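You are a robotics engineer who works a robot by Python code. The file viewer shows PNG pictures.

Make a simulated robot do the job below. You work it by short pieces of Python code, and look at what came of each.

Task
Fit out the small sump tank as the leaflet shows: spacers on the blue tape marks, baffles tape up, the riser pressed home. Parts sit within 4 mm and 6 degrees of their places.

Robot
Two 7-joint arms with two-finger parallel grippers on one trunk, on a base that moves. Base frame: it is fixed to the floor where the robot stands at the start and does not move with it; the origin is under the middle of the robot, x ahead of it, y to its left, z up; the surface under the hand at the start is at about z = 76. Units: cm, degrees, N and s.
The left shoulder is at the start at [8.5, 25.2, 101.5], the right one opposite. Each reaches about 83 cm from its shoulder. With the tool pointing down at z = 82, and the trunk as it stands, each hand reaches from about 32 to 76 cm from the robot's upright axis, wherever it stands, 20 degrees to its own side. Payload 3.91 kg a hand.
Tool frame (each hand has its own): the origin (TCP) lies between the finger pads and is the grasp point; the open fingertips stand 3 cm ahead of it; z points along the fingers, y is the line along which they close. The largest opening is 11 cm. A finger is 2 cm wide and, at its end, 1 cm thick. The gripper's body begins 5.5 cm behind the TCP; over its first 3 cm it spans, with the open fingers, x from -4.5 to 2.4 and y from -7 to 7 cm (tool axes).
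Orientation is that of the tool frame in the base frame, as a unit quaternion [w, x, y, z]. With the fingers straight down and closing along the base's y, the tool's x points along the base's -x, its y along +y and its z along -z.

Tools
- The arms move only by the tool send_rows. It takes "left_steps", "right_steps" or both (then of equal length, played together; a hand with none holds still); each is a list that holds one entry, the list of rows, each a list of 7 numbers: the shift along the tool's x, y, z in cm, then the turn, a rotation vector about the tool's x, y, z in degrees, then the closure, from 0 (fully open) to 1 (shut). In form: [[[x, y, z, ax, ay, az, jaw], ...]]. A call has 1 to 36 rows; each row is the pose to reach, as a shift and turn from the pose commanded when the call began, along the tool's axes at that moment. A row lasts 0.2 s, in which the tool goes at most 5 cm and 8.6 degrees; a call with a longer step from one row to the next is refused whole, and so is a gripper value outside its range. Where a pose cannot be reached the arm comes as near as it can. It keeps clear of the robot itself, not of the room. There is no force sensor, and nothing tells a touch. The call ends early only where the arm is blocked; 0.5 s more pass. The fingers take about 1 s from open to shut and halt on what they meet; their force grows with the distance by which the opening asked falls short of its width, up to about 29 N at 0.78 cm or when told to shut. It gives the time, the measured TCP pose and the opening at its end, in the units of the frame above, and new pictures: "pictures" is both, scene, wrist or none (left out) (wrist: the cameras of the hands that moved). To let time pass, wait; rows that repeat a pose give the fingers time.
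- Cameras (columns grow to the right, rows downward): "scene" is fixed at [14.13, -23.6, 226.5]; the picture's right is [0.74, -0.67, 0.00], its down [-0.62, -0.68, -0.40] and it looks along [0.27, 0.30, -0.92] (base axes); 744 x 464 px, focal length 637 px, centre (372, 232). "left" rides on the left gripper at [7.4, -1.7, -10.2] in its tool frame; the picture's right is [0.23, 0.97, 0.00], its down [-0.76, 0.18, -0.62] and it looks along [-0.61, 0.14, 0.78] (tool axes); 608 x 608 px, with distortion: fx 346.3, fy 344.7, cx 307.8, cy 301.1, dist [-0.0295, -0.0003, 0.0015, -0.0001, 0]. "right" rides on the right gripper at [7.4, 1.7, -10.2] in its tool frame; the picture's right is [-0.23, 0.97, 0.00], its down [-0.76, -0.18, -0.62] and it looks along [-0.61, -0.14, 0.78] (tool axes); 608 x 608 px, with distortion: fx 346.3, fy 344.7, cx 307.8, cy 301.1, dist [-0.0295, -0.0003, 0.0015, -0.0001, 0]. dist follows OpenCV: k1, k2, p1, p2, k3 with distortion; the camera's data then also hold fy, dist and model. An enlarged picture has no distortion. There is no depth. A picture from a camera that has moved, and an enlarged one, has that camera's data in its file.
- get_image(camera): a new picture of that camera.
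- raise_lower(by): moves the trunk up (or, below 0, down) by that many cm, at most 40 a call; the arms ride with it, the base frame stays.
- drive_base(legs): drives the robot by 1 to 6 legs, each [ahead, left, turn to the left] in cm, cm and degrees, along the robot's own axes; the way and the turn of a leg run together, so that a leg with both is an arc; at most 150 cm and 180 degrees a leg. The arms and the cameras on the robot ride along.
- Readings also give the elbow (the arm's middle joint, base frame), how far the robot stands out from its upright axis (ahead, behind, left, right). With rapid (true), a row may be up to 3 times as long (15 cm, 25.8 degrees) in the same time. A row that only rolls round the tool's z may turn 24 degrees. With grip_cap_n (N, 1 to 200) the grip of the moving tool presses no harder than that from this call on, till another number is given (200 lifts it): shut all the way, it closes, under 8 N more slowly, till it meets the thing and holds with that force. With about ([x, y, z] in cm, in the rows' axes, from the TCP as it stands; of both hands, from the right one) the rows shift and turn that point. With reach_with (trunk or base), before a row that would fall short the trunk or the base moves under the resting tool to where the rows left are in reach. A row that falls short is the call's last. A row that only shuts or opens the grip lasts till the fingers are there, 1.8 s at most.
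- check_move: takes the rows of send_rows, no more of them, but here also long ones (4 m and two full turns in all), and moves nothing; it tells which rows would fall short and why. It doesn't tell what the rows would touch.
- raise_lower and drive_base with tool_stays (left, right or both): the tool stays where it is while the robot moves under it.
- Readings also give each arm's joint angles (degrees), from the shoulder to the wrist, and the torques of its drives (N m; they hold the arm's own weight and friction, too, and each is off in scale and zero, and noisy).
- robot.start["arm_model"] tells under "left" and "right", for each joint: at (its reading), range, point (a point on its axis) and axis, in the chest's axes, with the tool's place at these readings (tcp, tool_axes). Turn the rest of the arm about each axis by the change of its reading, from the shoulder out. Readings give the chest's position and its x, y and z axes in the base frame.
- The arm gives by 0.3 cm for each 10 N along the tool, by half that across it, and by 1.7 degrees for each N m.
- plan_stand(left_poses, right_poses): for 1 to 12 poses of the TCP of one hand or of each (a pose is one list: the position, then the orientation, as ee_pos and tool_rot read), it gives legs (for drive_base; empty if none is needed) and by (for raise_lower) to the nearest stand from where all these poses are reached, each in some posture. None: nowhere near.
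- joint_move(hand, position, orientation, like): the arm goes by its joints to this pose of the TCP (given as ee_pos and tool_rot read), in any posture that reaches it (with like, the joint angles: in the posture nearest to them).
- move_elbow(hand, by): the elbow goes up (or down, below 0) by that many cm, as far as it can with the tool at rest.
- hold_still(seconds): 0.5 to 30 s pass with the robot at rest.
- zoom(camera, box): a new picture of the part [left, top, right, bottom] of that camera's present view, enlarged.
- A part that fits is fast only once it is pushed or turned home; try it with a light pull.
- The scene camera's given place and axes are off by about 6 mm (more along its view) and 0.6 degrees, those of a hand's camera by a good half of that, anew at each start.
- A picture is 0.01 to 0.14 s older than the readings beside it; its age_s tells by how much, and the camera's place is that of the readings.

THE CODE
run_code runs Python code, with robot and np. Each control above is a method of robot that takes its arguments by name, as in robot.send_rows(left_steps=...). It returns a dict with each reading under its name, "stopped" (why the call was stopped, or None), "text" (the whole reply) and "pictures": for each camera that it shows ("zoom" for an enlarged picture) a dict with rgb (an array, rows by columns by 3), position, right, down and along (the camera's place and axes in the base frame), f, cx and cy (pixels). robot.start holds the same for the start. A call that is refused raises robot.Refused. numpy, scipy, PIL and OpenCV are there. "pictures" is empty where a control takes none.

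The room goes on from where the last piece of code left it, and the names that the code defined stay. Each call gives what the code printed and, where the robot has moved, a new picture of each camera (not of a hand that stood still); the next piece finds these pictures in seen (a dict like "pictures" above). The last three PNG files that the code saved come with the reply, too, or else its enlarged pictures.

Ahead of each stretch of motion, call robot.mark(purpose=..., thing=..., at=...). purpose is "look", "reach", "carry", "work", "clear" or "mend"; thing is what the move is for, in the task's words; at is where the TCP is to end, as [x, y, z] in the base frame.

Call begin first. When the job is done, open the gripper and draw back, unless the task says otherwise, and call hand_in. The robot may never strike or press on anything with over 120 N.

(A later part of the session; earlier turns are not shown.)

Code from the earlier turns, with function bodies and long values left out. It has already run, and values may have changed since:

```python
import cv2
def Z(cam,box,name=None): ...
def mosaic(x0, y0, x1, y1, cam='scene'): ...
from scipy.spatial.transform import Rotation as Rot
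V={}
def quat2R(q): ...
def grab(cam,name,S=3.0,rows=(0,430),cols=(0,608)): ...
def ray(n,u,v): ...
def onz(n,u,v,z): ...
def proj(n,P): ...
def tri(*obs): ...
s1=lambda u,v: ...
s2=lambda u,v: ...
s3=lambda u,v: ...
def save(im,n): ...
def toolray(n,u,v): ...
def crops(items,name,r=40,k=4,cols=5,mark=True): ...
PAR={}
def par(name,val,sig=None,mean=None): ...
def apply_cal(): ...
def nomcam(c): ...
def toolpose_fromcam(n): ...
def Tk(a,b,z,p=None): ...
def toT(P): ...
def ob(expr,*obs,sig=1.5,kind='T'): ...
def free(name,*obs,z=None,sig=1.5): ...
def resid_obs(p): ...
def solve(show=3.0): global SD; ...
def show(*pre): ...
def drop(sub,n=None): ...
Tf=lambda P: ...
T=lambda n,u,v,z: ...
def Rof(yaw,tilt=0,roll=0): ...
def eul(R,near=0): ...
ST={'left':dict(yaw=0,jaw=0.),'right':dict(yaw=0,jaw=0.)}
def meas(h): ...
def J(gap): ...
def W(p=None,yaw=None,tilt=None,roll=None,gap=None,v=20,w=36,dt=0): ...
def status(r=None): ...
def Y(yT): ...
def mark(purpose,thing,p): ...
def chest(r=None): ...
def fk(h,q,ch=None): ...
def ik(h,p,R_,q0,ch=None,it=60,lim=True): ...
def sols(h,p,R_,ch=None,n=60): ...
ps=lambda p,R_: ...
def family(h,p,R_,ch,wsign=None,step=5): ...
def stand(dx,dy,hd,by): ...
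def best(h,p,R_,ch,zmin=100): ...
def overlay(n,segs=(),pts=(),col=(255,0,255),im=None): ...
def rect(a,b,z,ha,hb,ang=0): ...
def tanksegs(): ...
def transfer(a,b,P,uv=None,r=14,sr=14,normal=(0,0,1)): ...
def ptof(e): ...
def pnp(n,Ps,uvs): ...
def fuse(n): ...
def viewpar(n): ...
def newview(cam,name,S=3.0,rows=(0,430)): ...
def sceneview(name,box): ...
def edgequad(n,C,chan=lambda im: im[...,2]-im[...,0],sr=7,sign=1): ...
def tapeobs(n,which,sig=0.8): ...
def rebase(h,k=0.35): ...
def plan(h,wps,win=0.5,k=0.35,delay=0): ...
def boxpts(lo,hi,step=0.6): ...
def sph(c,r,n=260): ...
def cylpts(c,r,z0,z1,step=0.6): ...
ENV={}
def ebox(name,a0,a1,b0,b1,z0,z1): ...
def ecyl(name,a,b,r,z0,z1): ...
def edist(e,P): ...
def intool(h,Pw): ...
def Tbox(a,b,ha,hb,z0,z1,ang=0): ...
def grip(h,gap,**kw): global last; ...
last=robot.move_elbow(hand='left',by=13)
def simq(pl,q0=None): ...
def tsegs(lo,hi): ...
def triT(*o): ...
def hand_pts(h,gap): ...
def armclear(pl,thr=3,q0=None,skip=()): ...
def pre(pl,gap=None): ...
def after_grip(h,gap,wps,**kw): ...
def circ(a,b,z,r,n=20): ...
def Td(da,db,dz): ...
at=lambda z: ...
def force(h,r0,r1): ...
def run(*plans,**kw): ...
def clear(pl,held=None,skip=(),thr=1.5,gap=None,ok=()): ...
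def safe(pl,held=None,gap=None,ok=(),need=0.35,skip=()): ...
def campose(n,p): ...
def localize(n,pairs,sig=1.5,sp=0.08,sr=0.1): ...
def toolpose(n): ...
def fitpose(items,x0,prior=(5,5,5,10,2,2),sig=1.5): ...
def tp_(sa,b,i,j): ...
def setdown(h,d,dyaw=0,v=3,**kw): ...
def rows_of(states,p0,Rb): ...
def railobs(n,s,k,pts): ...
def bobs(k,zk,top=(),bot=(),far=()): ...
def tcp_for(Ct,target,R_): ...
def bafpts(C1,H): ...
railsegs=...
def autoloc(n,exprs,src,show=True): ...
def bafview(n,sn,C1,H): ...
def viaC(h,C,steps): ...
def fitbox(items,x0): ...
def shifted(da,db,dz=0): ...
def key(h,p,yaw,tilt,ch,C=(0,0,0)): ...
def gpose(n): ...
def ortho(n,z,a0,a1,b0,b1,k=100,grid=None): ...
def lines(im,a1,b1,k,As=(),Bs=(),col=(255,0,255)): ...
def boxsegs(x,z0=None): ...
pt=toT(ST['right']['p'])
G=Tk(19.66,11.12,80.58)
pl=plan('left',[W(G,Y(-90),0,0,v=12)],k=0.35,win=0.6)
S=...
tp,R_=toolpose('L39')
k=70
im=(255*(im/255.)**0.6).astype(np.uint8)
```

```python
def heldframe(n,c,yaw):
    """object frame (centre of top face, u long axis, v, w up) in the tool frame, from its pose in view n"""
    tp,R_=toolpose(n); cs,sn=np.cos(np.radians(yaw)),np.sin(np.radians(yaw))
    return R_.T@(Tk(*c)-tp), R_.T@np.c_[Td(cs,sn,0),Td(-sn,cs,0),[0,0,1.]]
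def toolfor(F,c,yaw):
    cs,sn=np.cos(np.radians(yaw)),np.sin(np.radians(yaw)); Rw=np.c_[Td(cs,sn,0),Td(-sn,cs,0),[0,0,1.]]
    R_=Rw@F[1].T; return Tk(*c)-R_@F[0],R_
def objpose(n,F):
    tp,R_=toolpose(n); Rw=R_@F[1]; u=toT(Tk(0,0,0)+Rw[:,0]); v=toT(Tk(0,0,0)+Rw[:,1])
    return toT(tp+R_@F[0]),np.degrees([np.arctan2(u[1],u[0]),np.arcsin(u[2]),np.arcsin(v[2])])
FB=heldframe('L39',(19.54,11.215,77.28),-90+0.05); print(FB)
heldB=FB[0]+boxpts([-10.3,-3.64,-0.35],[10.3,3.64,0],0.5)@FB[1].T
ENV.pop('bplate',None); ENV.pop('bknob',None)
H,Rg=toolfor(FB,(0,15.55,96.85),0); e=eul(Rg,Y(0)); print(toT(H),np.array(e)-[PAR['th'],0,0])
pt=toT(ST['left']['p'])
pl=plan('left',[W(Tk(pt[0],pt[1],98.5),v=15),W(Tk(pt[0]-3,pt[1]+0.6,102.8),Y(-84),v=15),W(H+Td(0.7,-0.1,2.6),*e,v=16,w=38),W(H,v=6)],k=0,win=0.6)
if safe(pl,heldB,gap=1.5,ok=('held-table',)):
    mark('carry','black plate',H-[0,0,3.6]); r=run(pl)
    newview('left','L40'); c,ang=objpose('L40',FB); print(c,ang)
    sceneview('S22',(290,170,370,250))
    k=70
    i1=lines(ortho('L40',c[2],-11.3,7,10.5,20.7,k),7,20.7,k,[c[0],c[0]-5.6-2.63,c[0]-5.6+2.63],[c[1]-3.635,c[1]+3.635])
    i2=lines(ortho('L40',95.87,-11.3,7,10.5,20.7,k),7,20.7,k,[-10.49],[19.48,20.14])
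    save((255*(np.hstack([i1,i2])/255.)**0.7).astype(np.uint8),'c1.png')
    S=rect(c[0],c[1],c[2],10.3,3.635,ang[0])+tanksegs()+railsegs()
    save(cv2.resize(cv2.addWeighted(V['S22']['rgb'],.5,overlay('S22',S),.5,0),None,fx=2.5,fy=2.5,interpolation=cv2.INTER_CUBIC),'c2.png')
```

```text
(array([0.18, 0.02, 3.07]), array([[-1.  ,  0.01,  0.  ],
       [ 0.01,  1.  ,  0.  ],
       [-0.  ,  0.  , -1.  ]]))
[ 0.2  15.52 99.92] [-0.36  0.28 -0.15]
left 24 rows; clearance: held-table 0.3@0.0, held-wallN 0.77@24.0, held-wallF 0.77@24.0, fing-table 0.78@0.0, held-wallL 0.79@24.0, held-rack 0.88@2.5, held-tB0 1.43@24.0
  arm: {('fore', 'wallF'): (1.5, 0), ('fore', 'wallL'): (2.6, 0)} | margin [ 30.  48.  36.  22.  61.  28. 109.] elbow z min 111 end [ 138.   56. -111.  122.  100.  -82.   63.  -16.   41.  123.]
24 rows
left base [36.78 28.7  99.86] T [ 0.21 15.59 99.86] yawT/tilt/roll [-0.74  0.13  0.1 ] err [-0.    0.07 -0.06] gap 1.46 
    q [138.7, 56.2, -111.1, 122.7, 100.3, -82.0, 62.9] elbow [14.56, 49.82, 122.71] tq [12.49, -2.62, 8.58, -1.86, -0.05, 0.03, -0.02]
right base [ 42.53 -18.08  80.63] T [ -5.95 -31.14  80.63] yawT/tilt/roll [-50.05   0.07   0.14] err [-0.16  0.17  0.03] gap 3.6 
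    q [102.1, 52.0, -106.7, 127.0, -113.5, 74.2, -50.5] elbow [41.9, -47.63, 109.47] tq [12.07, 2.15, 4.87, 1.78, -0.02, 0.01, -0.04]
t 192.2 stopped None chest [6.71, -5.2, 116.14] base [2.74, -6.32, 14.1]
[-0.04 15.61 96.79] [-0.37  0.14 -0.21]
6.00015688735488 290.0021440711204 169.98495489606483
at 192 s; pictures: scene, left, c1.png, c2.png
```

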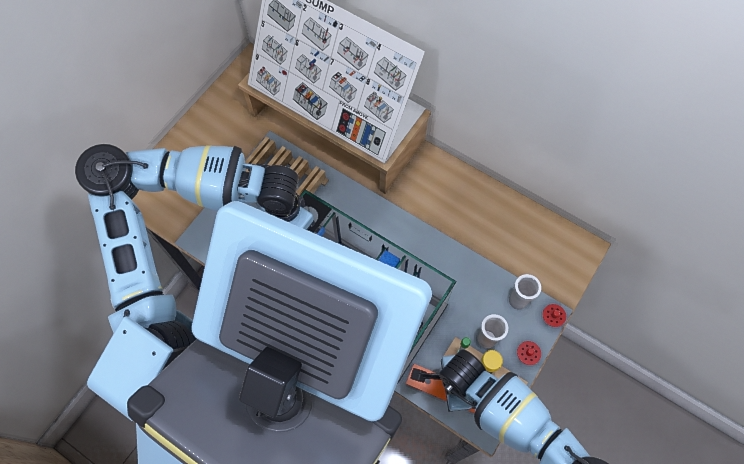

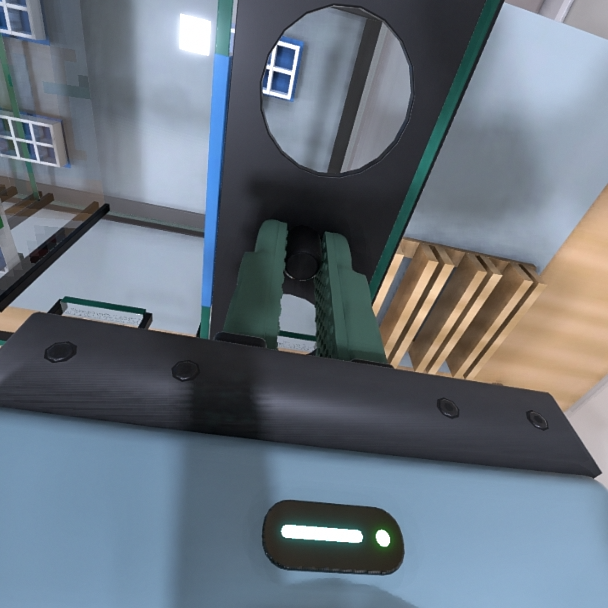

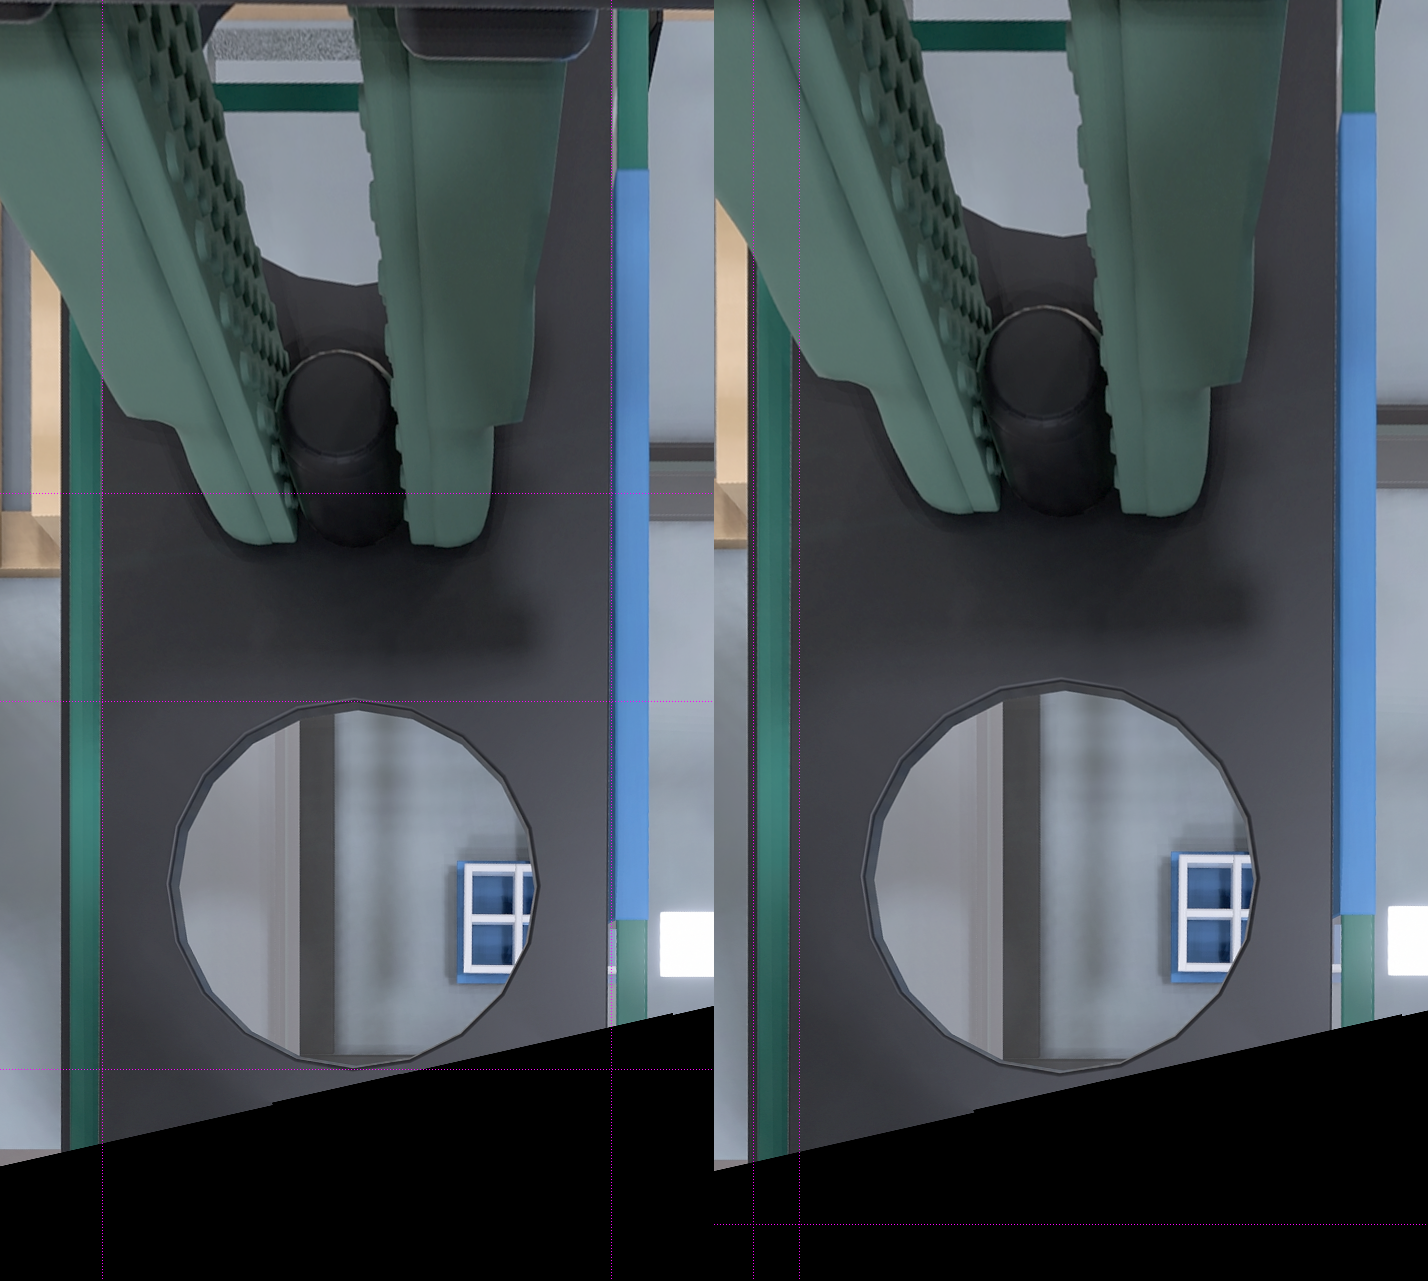

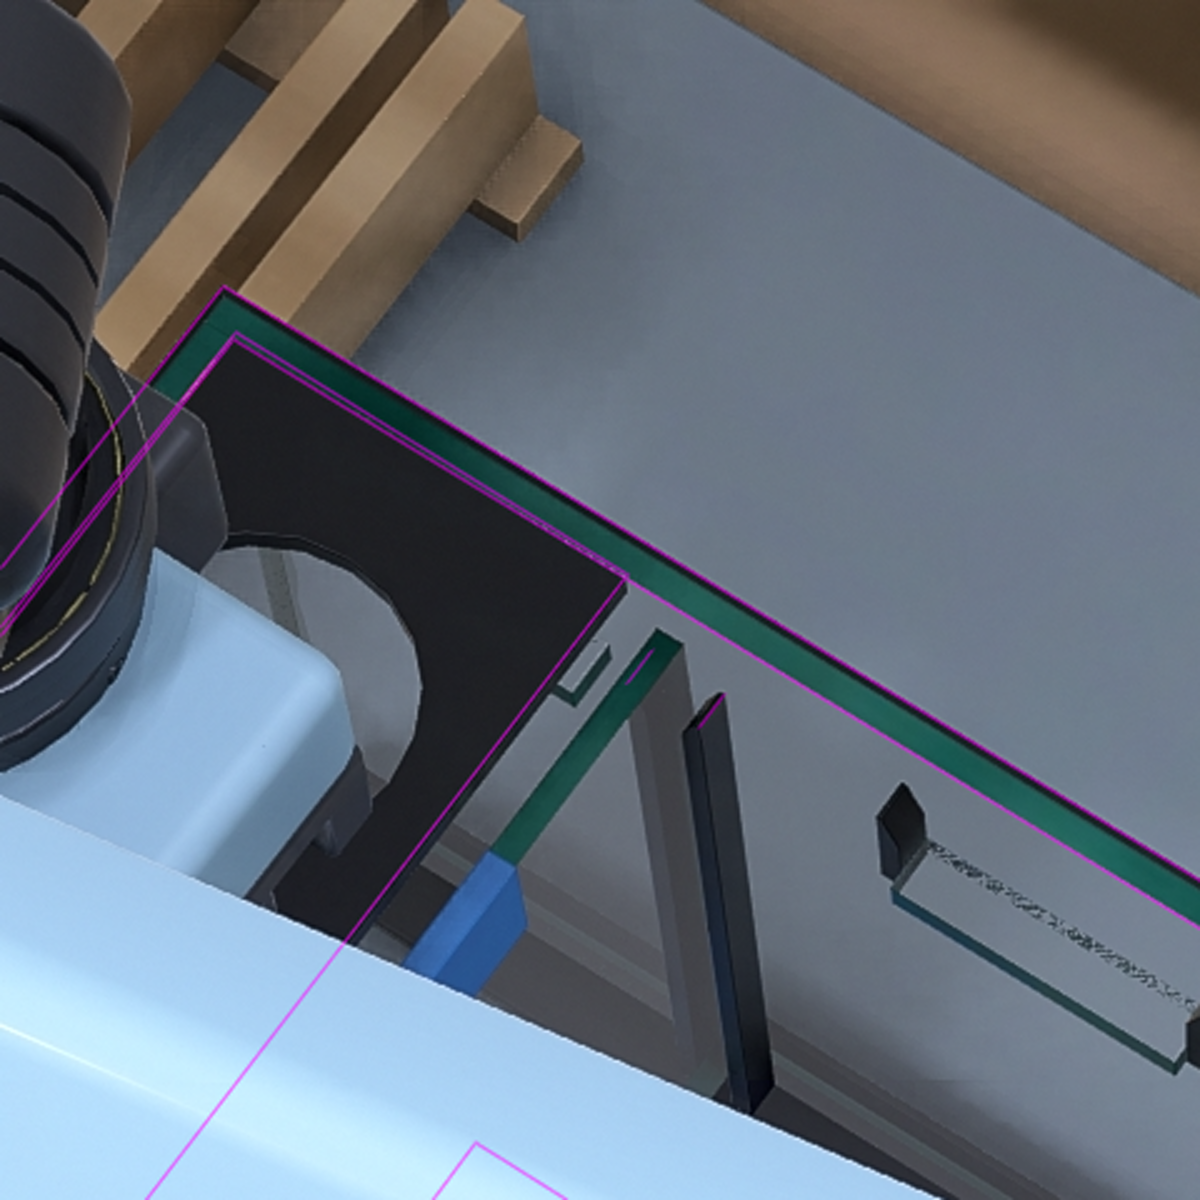

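```python
p=ST['left']['p']; r0=last; y0,t0,rr=eul(ST['left']['R'],ST['left']['yaw'])
pl=plan('left',[W(p+Td(0.03,0,-0.3),y0+0.32,v=1.5),W(p+Td(0.03,0.0,-1.2),v=2.5),W(p+Td(0.03,0.13,-2.2),v=2.5),W(p+Td(0.03,0.13,-3.52),v=2.2)],k=0,win=0.3)
if safe(pl,heldB,gap=1.5,ok=('held-',)):
    r=run(pl); print(force('left',r0,r))
    newview('left','L41'); c,ang=objpose('L41',FB); print(c,ang)
    sceneview('S23',(290,170,370,250))
    i1=lines(ortho('L41',c[2],-11.3,7,10.5,20.7,k),7,20.7,k,[c[0],c[0]-5.6-2.63,c[0]-5.6+2.63],[c[1]-3.635,c[1]+3.635])
    i2=lines(ortho('L41',95.87,-11.3,7,10.5,20.7,k),7,20.7,k,[-10.49],[19.48,20.14])
    save((255*(np.hstack([i1,i2])/255.)**0.7).astype(np.uint8),'c1.png')
    S=rect(0,15.69,93.32,10.3,3.635,0)+tanksegs()+railsegs()
    save(cv2.resize(cv2.addWeighted(V['S23']['rgb'],.5,overlay('S23',S),.5,0),None,fx=2.5,fy=2.5,interpolation=cv2.INTER_CUBIC),'c2.png')
```

```text
left 10 rows; clearance: held-wallL 0.06@7.0, held-railN0l 0.08@10.0, held-wallF 0.12@10.0, held-ledge1F 0.13@10.0, held-ledge1N 0.13@10.0, held-wallN 0.18@10.0, held-railF0l 0.19@7.5, held-tB0 0.44@4.0, held-railN0r 1.12@10.0, held-railF0r 1.23@7.5
  arm: clear | margin [ 31.  79.  33.  21.  64.  33. 108.] elbow z min 121 end [ 135.   56. -114.  123.   96.  -79.   64.  -15.   42.  121.]
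10 rows
left base [36.7  28.68 96.43] T [ 0.13 15.59 96.43] yawT/tilt/roll [-0.16  0.23 -0.03] err [-0.08 -0.09  0.03] gap 1.46 
    q [134.5, 56.3, -112.7, 123.1, 95.6, -78.9, 64.1] elbow [14.96, 49.85, 121.09] tq [11.46, -3.19, 7.72, -1.35, 0.03, 0.03, -0.03]
right base [ 42.53 -18.08  80.64] T [ -5.95 -31.14  80.64] yawT/tilt/roll [-50.05   0.07   0.14] err [-0.16  0.17  0.04] gap 3.6 
    q [102.1, 52.0, -106.7, 127.0, -113.6, 74.2, -50.5] elbow [41.9, -47.63, 109.47] tq [11.57, 1.9, 4.96, 1.47, 0.0, 0.04, -0.03]
t 194.4 stopped None chest [6.7, -5.21, 116.14] base [2.74, -6.31, 14.1]
[-0.26 -1.43 -2.87]
[-0.11 15.63 93.33] [ 0.12  0.06 -0.15]
6.00015688735488 290.0021440711204 169.98495489606483
at 194 s; pictures: scene, left, c1.png, c2.png
```

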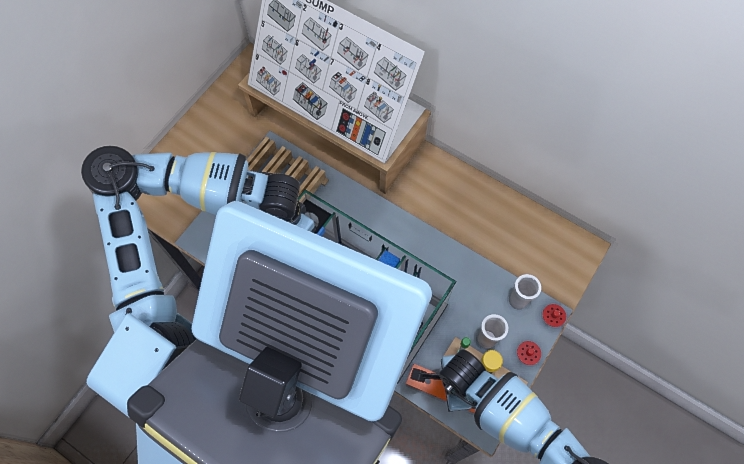

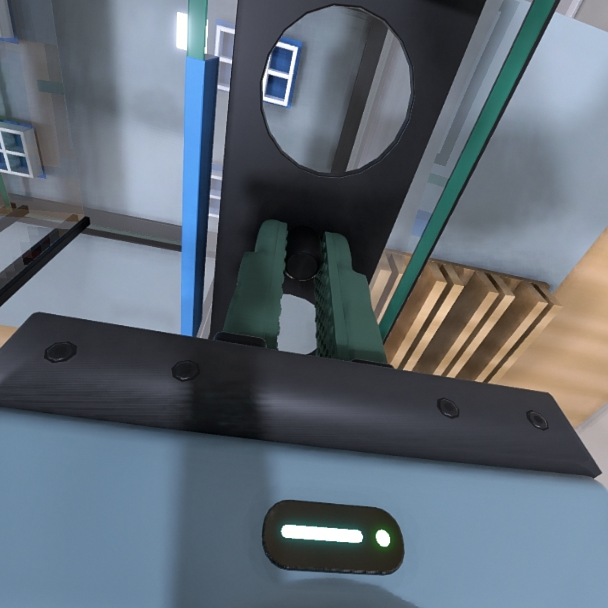

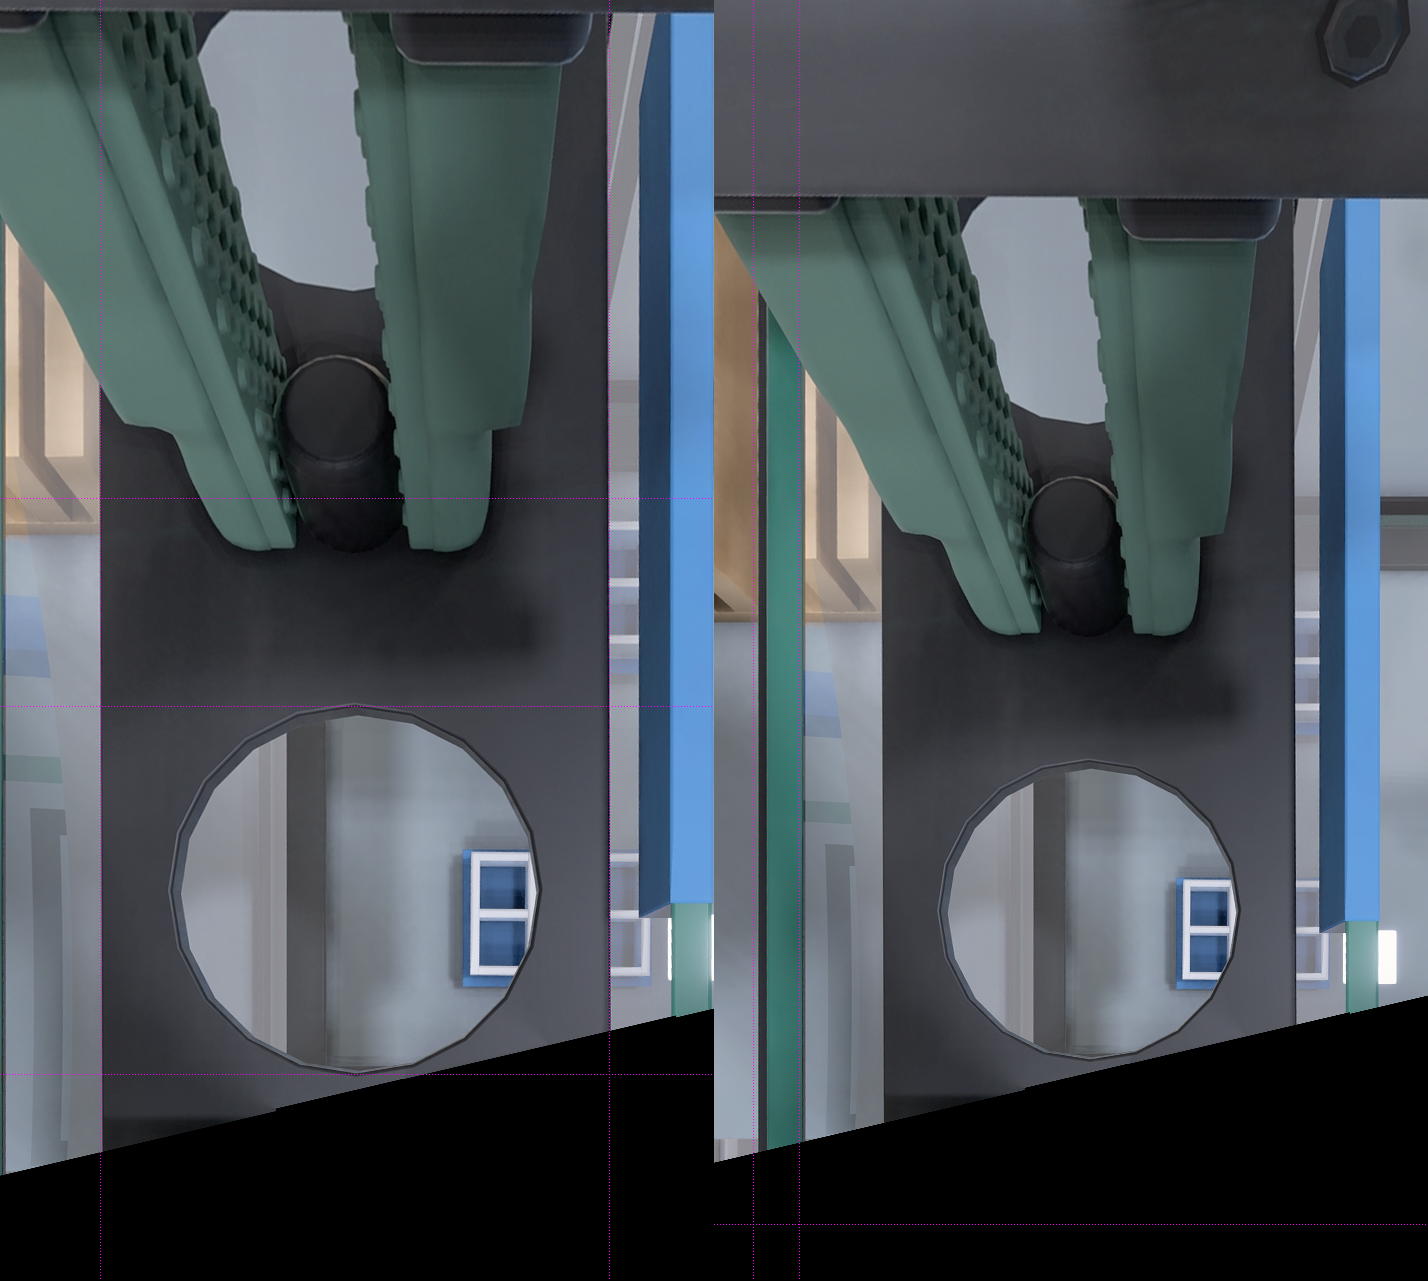

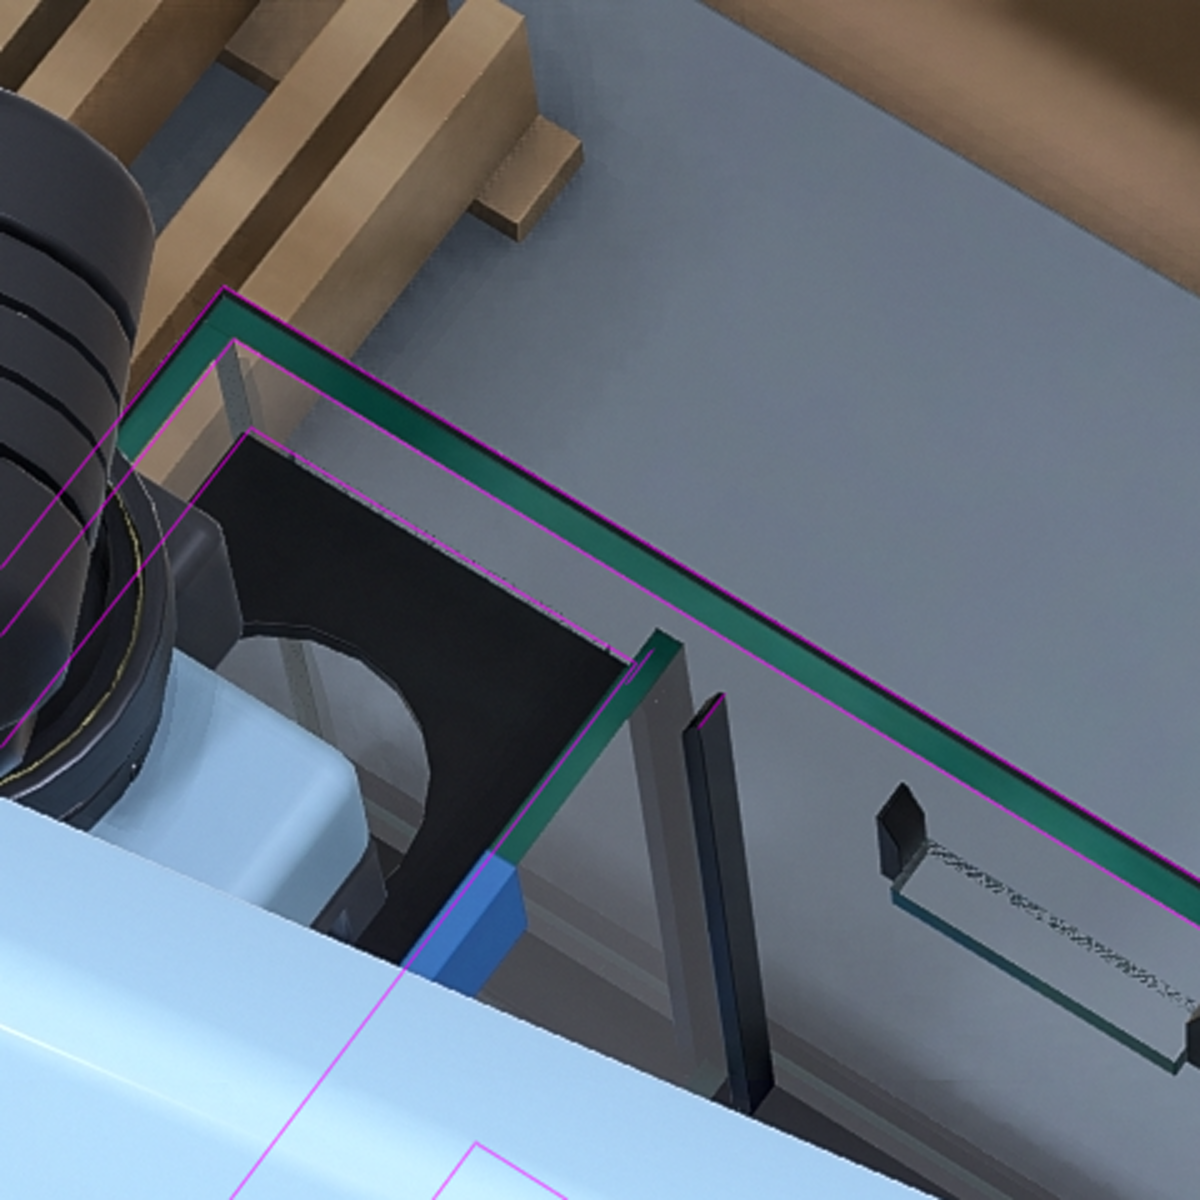

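```python
im=robot.get_image(camera='scene')['pictures']['scene']['rgb']
V['SF']=dict(V['S0'],rgb=im,f=V['S0']['f']/6,cx=372,cy=232)
print('skirting',T('SF',10,462,0),T('SF',100,395,0),'table left edge',T('SF',108,201,76.5),T('SF',249,47,76.5))
save(cv2.resize(im,None,fx=2,fy=2,interpolation=cv2.INTER_CUBIC),'c1.png')
bx=np.array([*last['robot x, y, heading'][:2],0]); cpN,cRN=chest()
def standT(da,db,dh):
    Rz=Rot.from_euler('z',dh,degrees=True).as_matrix(); return (bx+Rz@(cpN-bx)+Td(da,db,0),Rz@cRN)
K=[('thermo pick','right',(2.22,-28.46,89.5),0,0,(0,0,3)),('thermo over','right',(-6,4.2,109),0,0,(0,0,3)),('thermo put','right',(-6,4.2,94),0,0,(0,0,3)),
('heater pick','right',(2.28,-35,87.5),0,0,(0,0,3)),('heater over','right',(5.5,4.2,107),0,0,(0,0,3)),
('sock1 pick','right',(9.25,-32.1,86),0,0,(0,0,3)),('sock2 pick','right',(21.55,-33.8,86),0,0,(0,0,3)),('sock over','right',(5.6,15.75,106),0,0,(0,0,3)),('sock over n','right',(-5.6,15.75,106),0,0,(0,0,3)),('lid2 pick','right',(23.1,-42.7,78),0,0,(0,0,3)),('lid put','right',(5.6,15.75,95),0,0,(0,0,3)),('lid put n','right',(-5.6,15.75,95),0,0,(0,0,3))]
for st in [(0,5,18),(0,9,12)]:
    print('stand',st)
    for nm,h,p,y,t,C in K: print('  %-16s'%nm,key(h,p,y,t,standT(*st),C))
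```

```text
skirting [-92.08  79.03   0.  ] [-59.11  69.11   0.  ] table left edge [-13.16  68.38  76.5 ] [46.67 68.38 76.5 ]
stand (0, 5, 18)
  thermo pick      q [ 145   81 -130  134  -94   80 -111] elbow [-11. -56. 117.] m 10  elbowz 102..136
  thermo over      q [144  19 -91 111 -62  88 -71] elbow [  1. -26. 131.] m 26  elbowz 118..141
  thermo put       q [ 135   16 -108  118  -78   70  -66] elbow [  3. -24. 126.] m 26  elbowz 106..140
  heater pick      limits
  heater over      q [ 143   20 -103   95  -64   86  -92] elbow [  2. -26. 130.] m 27  elbowz 117..141
  sock1 pick       q [ 128   80 -117  117  -95   76 -124] elbow [-10. -55. 116.] m 27  elbowz 98..133
  sock2 pick       q [ 125   65 -116   86  -85   73 -142] elbow [ -4. -49. 117.] m 31  elbowz 97..128
  sock over        q [ 137    0 -100   70  -66   89  -94] elbow [  1. -15. 127.] m 23  elbowz 116..137
  sock over n      q [136   0 -91  89 -69  90 -73] elbow [  1. -15. 127.] m 23  elbowz 117..140
  lid2 pick        q [ 111   66 -112   70  -82   65 -159] elbow [ -4. -50. 113.] m 35  elbowz 93..121
  lid put          q [123   2 -99  75 -80  84 -90] elbow [  3. -15. 120.] m 25  elbowz 106..132
  lid put n        q [126   0 -98  93 -79  81 -70] elbow [  2. -14. 121.] m 23  elbowz 106..137
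stand (0, 9, 12)
  thermo pick      q [ 144   77 -130  128  -92   77 -118] elbow [-15. -53. 118.] m 16  elbowz 101..136
  thermo over      q [143  19 -91 112 -62  88 -76] elbow [ -1. -26. 131.] m 27  elbowz 118..141
  thermo put       q [ 135   16 -108  119  -78   70  -70] elbow [  1. -24. 126.] m 25  elbowz 106..141
  heater pick      q [ 136   88 -123  125  -96   80 -131] elbow [-20. -56. 115.] m 19  elbowz 98..137
  heater over      q [ 143   19 -103   94  -64   86  -97] elbow [ -1. -26. 130.] m 27  elbowz 117..140
  sock1 pick       q [ 127   74 -117  111  -92   74 -131] elbow [-13. -52. 116.] m 30  elbowz 97..132
  sock2 pick       q [ 124   57 -116   78  -81   72 -150] elbow [ -5. -46. 117.] m 31  elbowz 97..126
  sock over        q [134  -1 -93  72 -72  93 -96] elbow [ -0. -14. 126.] m 22  elbowz 116..138
  sock over n      q [136   0 -90  92 -69  89 -76] elbow [ -1. -15. 127.] m 23  elbowz 117..140
  lid2 pick        q [ 111   56 -115   58  -76   65 -169] elbow [ -5. -45. 113.] m 32  elbowz 95..118
  lid put          q [124   0 -98  77 -80  84 -93] elbow [  1. -15. 120.] m 23  elbowz 106..133
  lid put n        q [126  -1 -98  97 -80  81 -73] elbow [  1. -14. 121.] m 22  elbowz 106..137
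at 194 s; pictures: c1.png
```

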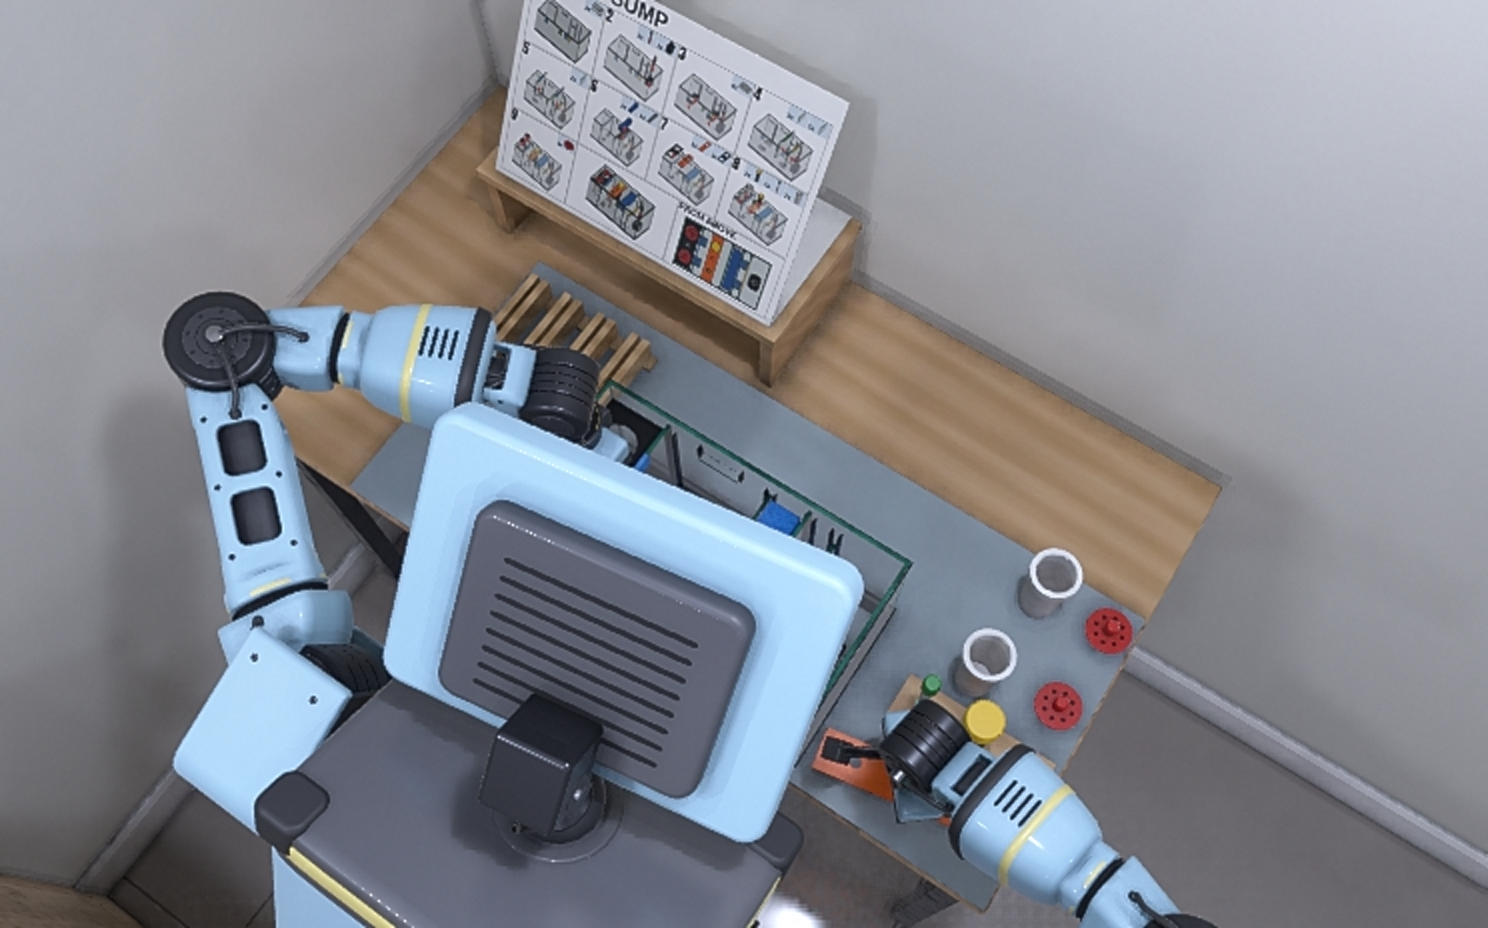

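```python
print('furniture',T('SF',65,460,75),T('SF',50,445,75),T('SF',50,445,45))
ebox('tBP',-10.38,10.22,12.06,19.33,92.9,93.33); ecyl('tBK',-0.08,15.7,0.82,93.3,95.2)
pt=toT(ST['left']['p']); j0=ST['left']['jaw']; ST['left']['jaw']=J(2.8)
H=Tk(9,29,104)
pl=plan('left',[W(Tk(pt[0],pt[1],102.5),v=12),W(H,v=18)],k=0,win=0.5); ST['left']['jaw']=j0
if safe(pl,ok=('fing-tBP',)):
    mark('clear','black plate',H); grip('left',2.8); r=run(pl)
    newview('left','L42')
    S=rect(0,15.69,93.33,10.3,3.635,0)+circ(-5.61,15.69,93.33,2.63)+circ(5.61,15.69,93.33,2.63)+tanksegs()
    save(cv2.addWeighted(V['L42']['rgb'],.5,overlay('L42',S),.5,0),'c1.png')
    sceneview('S24',(280,170,370,250))
    save(cv2.resize(cv2.addWeighted(V['S24']['rgb'],.5,overlay('S24',S),.5,0),None,fx=2.5,fy=2.5,interpolation=cv2.INTER_CUBIC),'c2.png')
```

```text
furniture [-66.19  33.03  75.  ] [-65.73  38.13  75.  ] [-71.74  51.57  45.  ]
left 10 rows; clearance: fing-tBP 0.05@0.0, fing-tBK 0.55@0.0, fing-wallL 0.88@0.0, fing-tB0 1.33@0.0
  arm: clear | margin [ 29.  79.  35.  21.  61.  24. 108.] elbow z min 121 end [ 140.   61. -110.   96.  102.  -91.   33.  -18.   43.  122.]
left gap 2.78 stopped None
10 rows
left base [ 41.93  43.8  103.94] T [  8.98  28.92 103.94] yawT/tilt/roll [-0.16  0.36  0.07] err [ 0.   -0.08 -0.06] gap 2.78 
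    q [140.5, 61.0, -110.8, 96.1, 102.2, -90.4, 32.9] elbow [11.92, 50.56, 122.15] tq [13.03, -4.46, 9.28, -1.47, -0.07, 0.06, -0.02]
right base [ 42.53 -18.07  80.64] T [ -5.95 -31.13  80.64] yawT/tilt/roll [-50.05   0.07   0.14] err [-0.16  0.18  0.04] gap 3.6 
    q [102.3, 52.0, -106.7, 127.2, -113.5, 74.3, -50.4] elbow [41.76, -47.46, 109.37] tq [11.9, 2.88, 5.11, 1.42, -0.02, 0.04, -0.08]
t 197.4 stopped None chest [6.63, -5.17, 116.06] base [2.74, -6.32, 14.1]
6.00015688735488 280.0024055432083 169.98495489606483
at 197 s; pictures: scene, left, c1.png, c2.png
```

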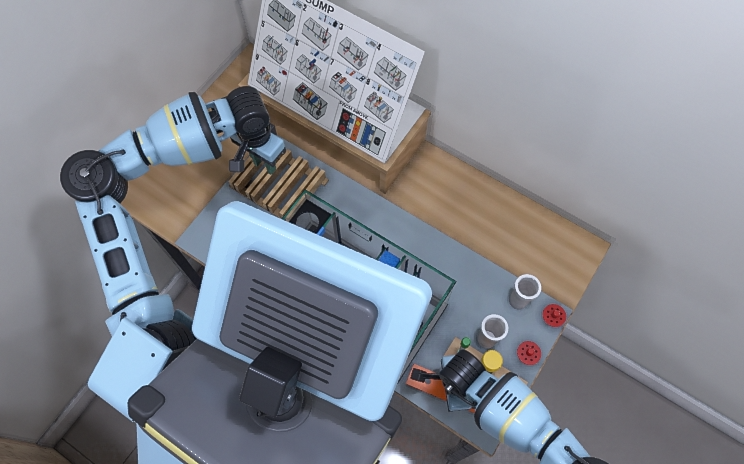

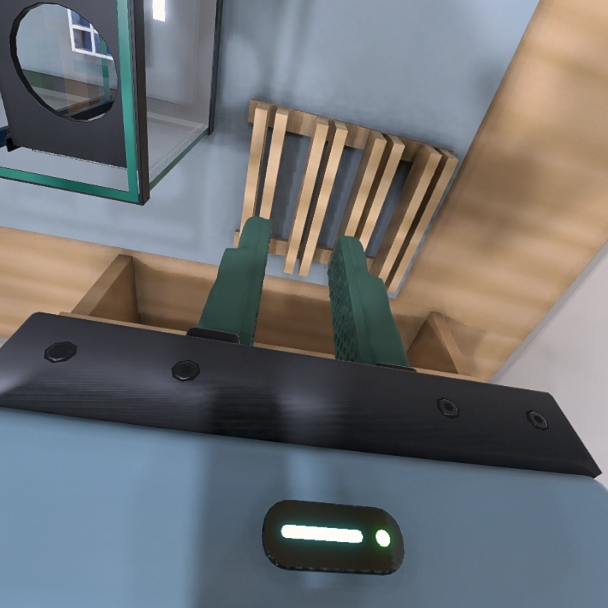

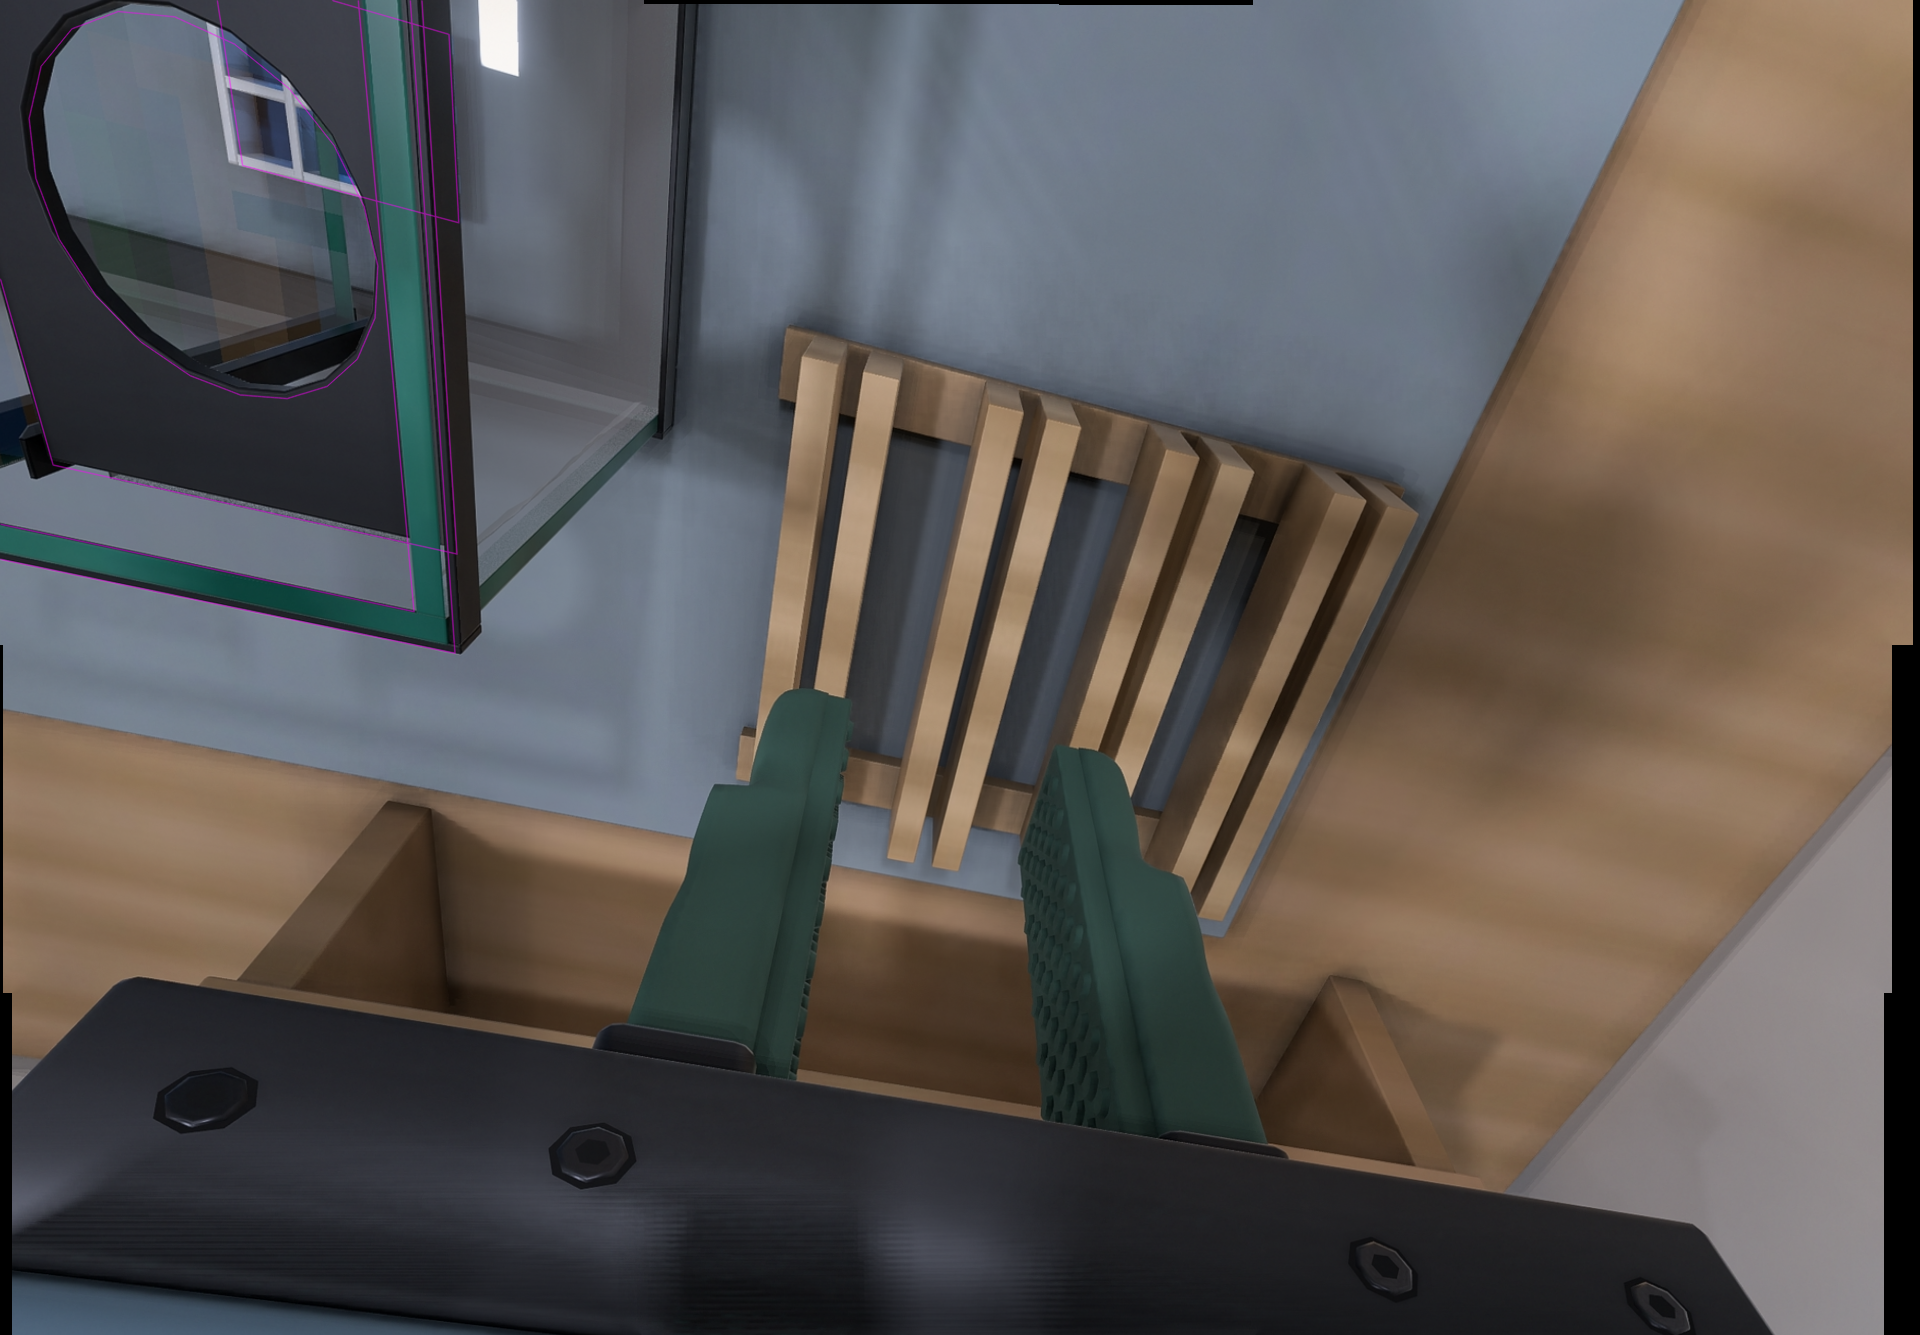

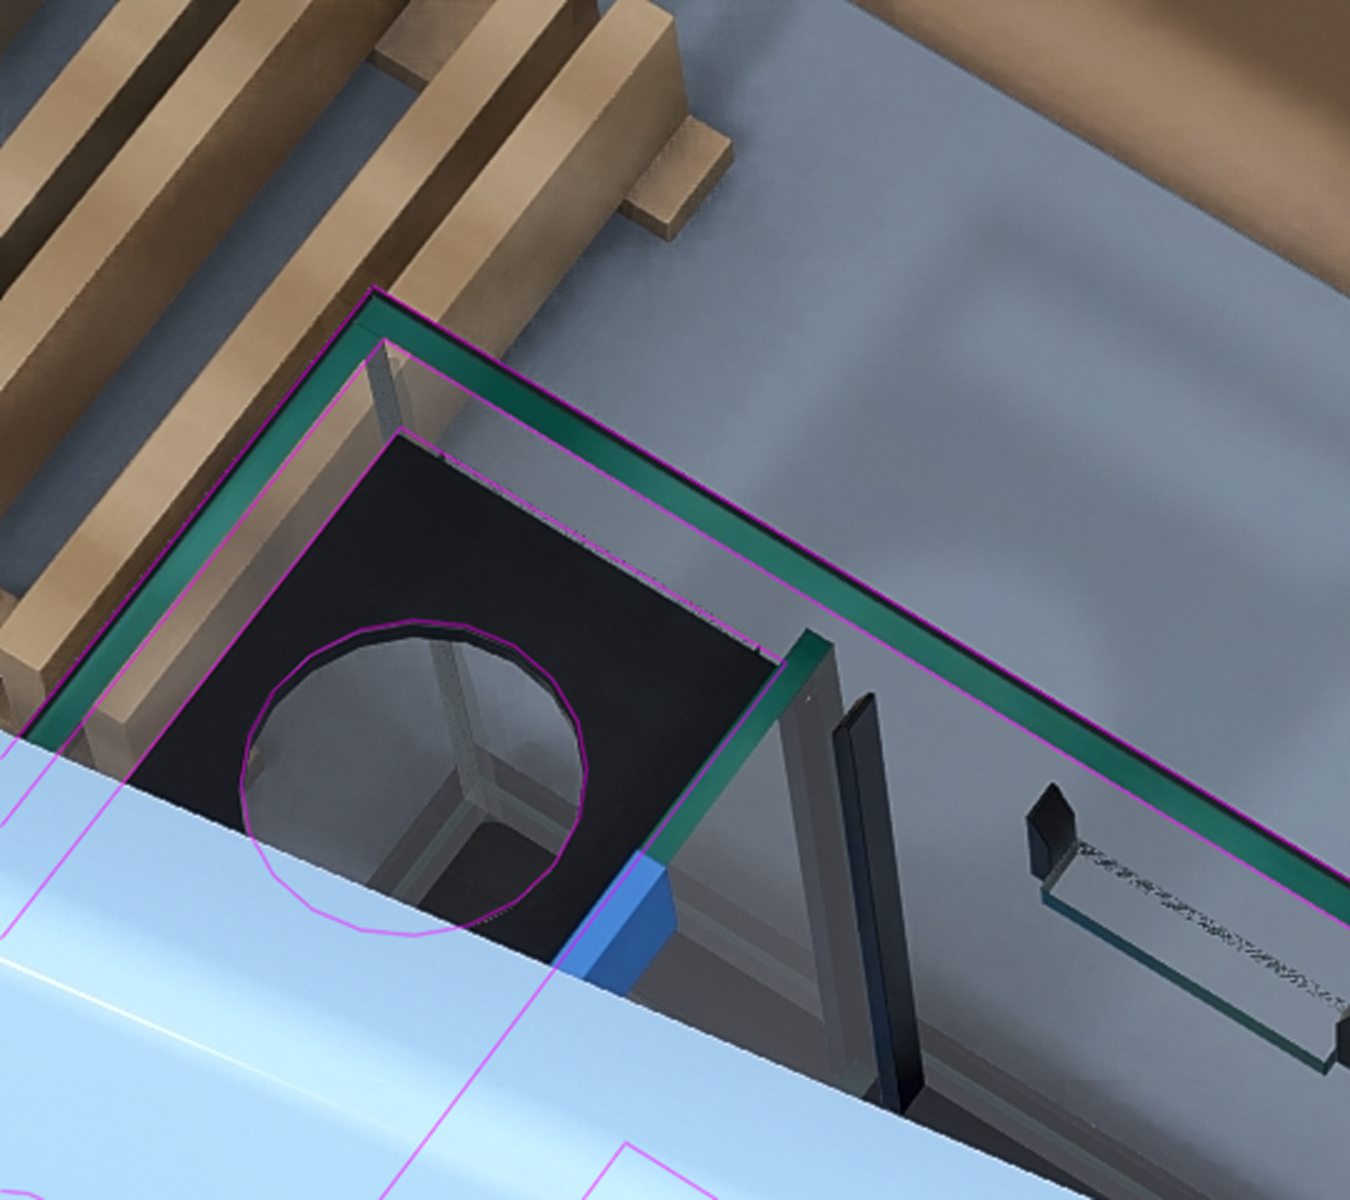

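```python
mark('reach','orange plate',ST['right']['p'])
g=grip('right',0)
newview('right','R25'); tp,R_=toolpose('R25'); print('tip',toT(tp+R_@[0,0,3]),np.array(eul(R_,Y(-50)))-[PAR['th'],0,0])
def orthoF(n,c,yaw,u0,u1,v0,v1,k,Us=(),Vs=(),gam=0.8):
    U,Vv=np.meshgrid(np.arange(u1,u0,-1/k)-0.5/k,np.arange(v1,v0,-1/k)-0.5/k,indexing='ij'); cs,sn=np.cos(np.radians(yaw)),np.sin(np.radians(yaw))
    uv=proj(n,Tf(np.stack([c[0]+cs*U-sn*Vv,c[1]+sn*U+cs*Vv,np.full_like(U,c[2])],-1))).astype(np.float32)
    im=cv2.remap(V[n]['rgb'],uv[...,0]-0.5,uv[...,1]-0.5,cv2.INTER_CUBIC); im=(255*(im/255.)**gam).astype(np.uint8)
    return lines(im,u1,v1,k,Us,Vs)
cO=(-5.8,-31.35,77.3); yO=-79.56
ims=[orthoF(n,cO,yO,-11,11,-3.2,3.2,60,[0,10.26,-10.26,-6,5.6],[0,2.5,-2.5]) for n in ('R25','R24','S17')]
save(np.hstack(ims),'c1.png')
```

```text
right gap 1.47 stopped None
tip [ -5.98 -31.19  77.64] [-50.13  -0.09   0.06]
at 198 s; pictures: scene, right, c1.png
```

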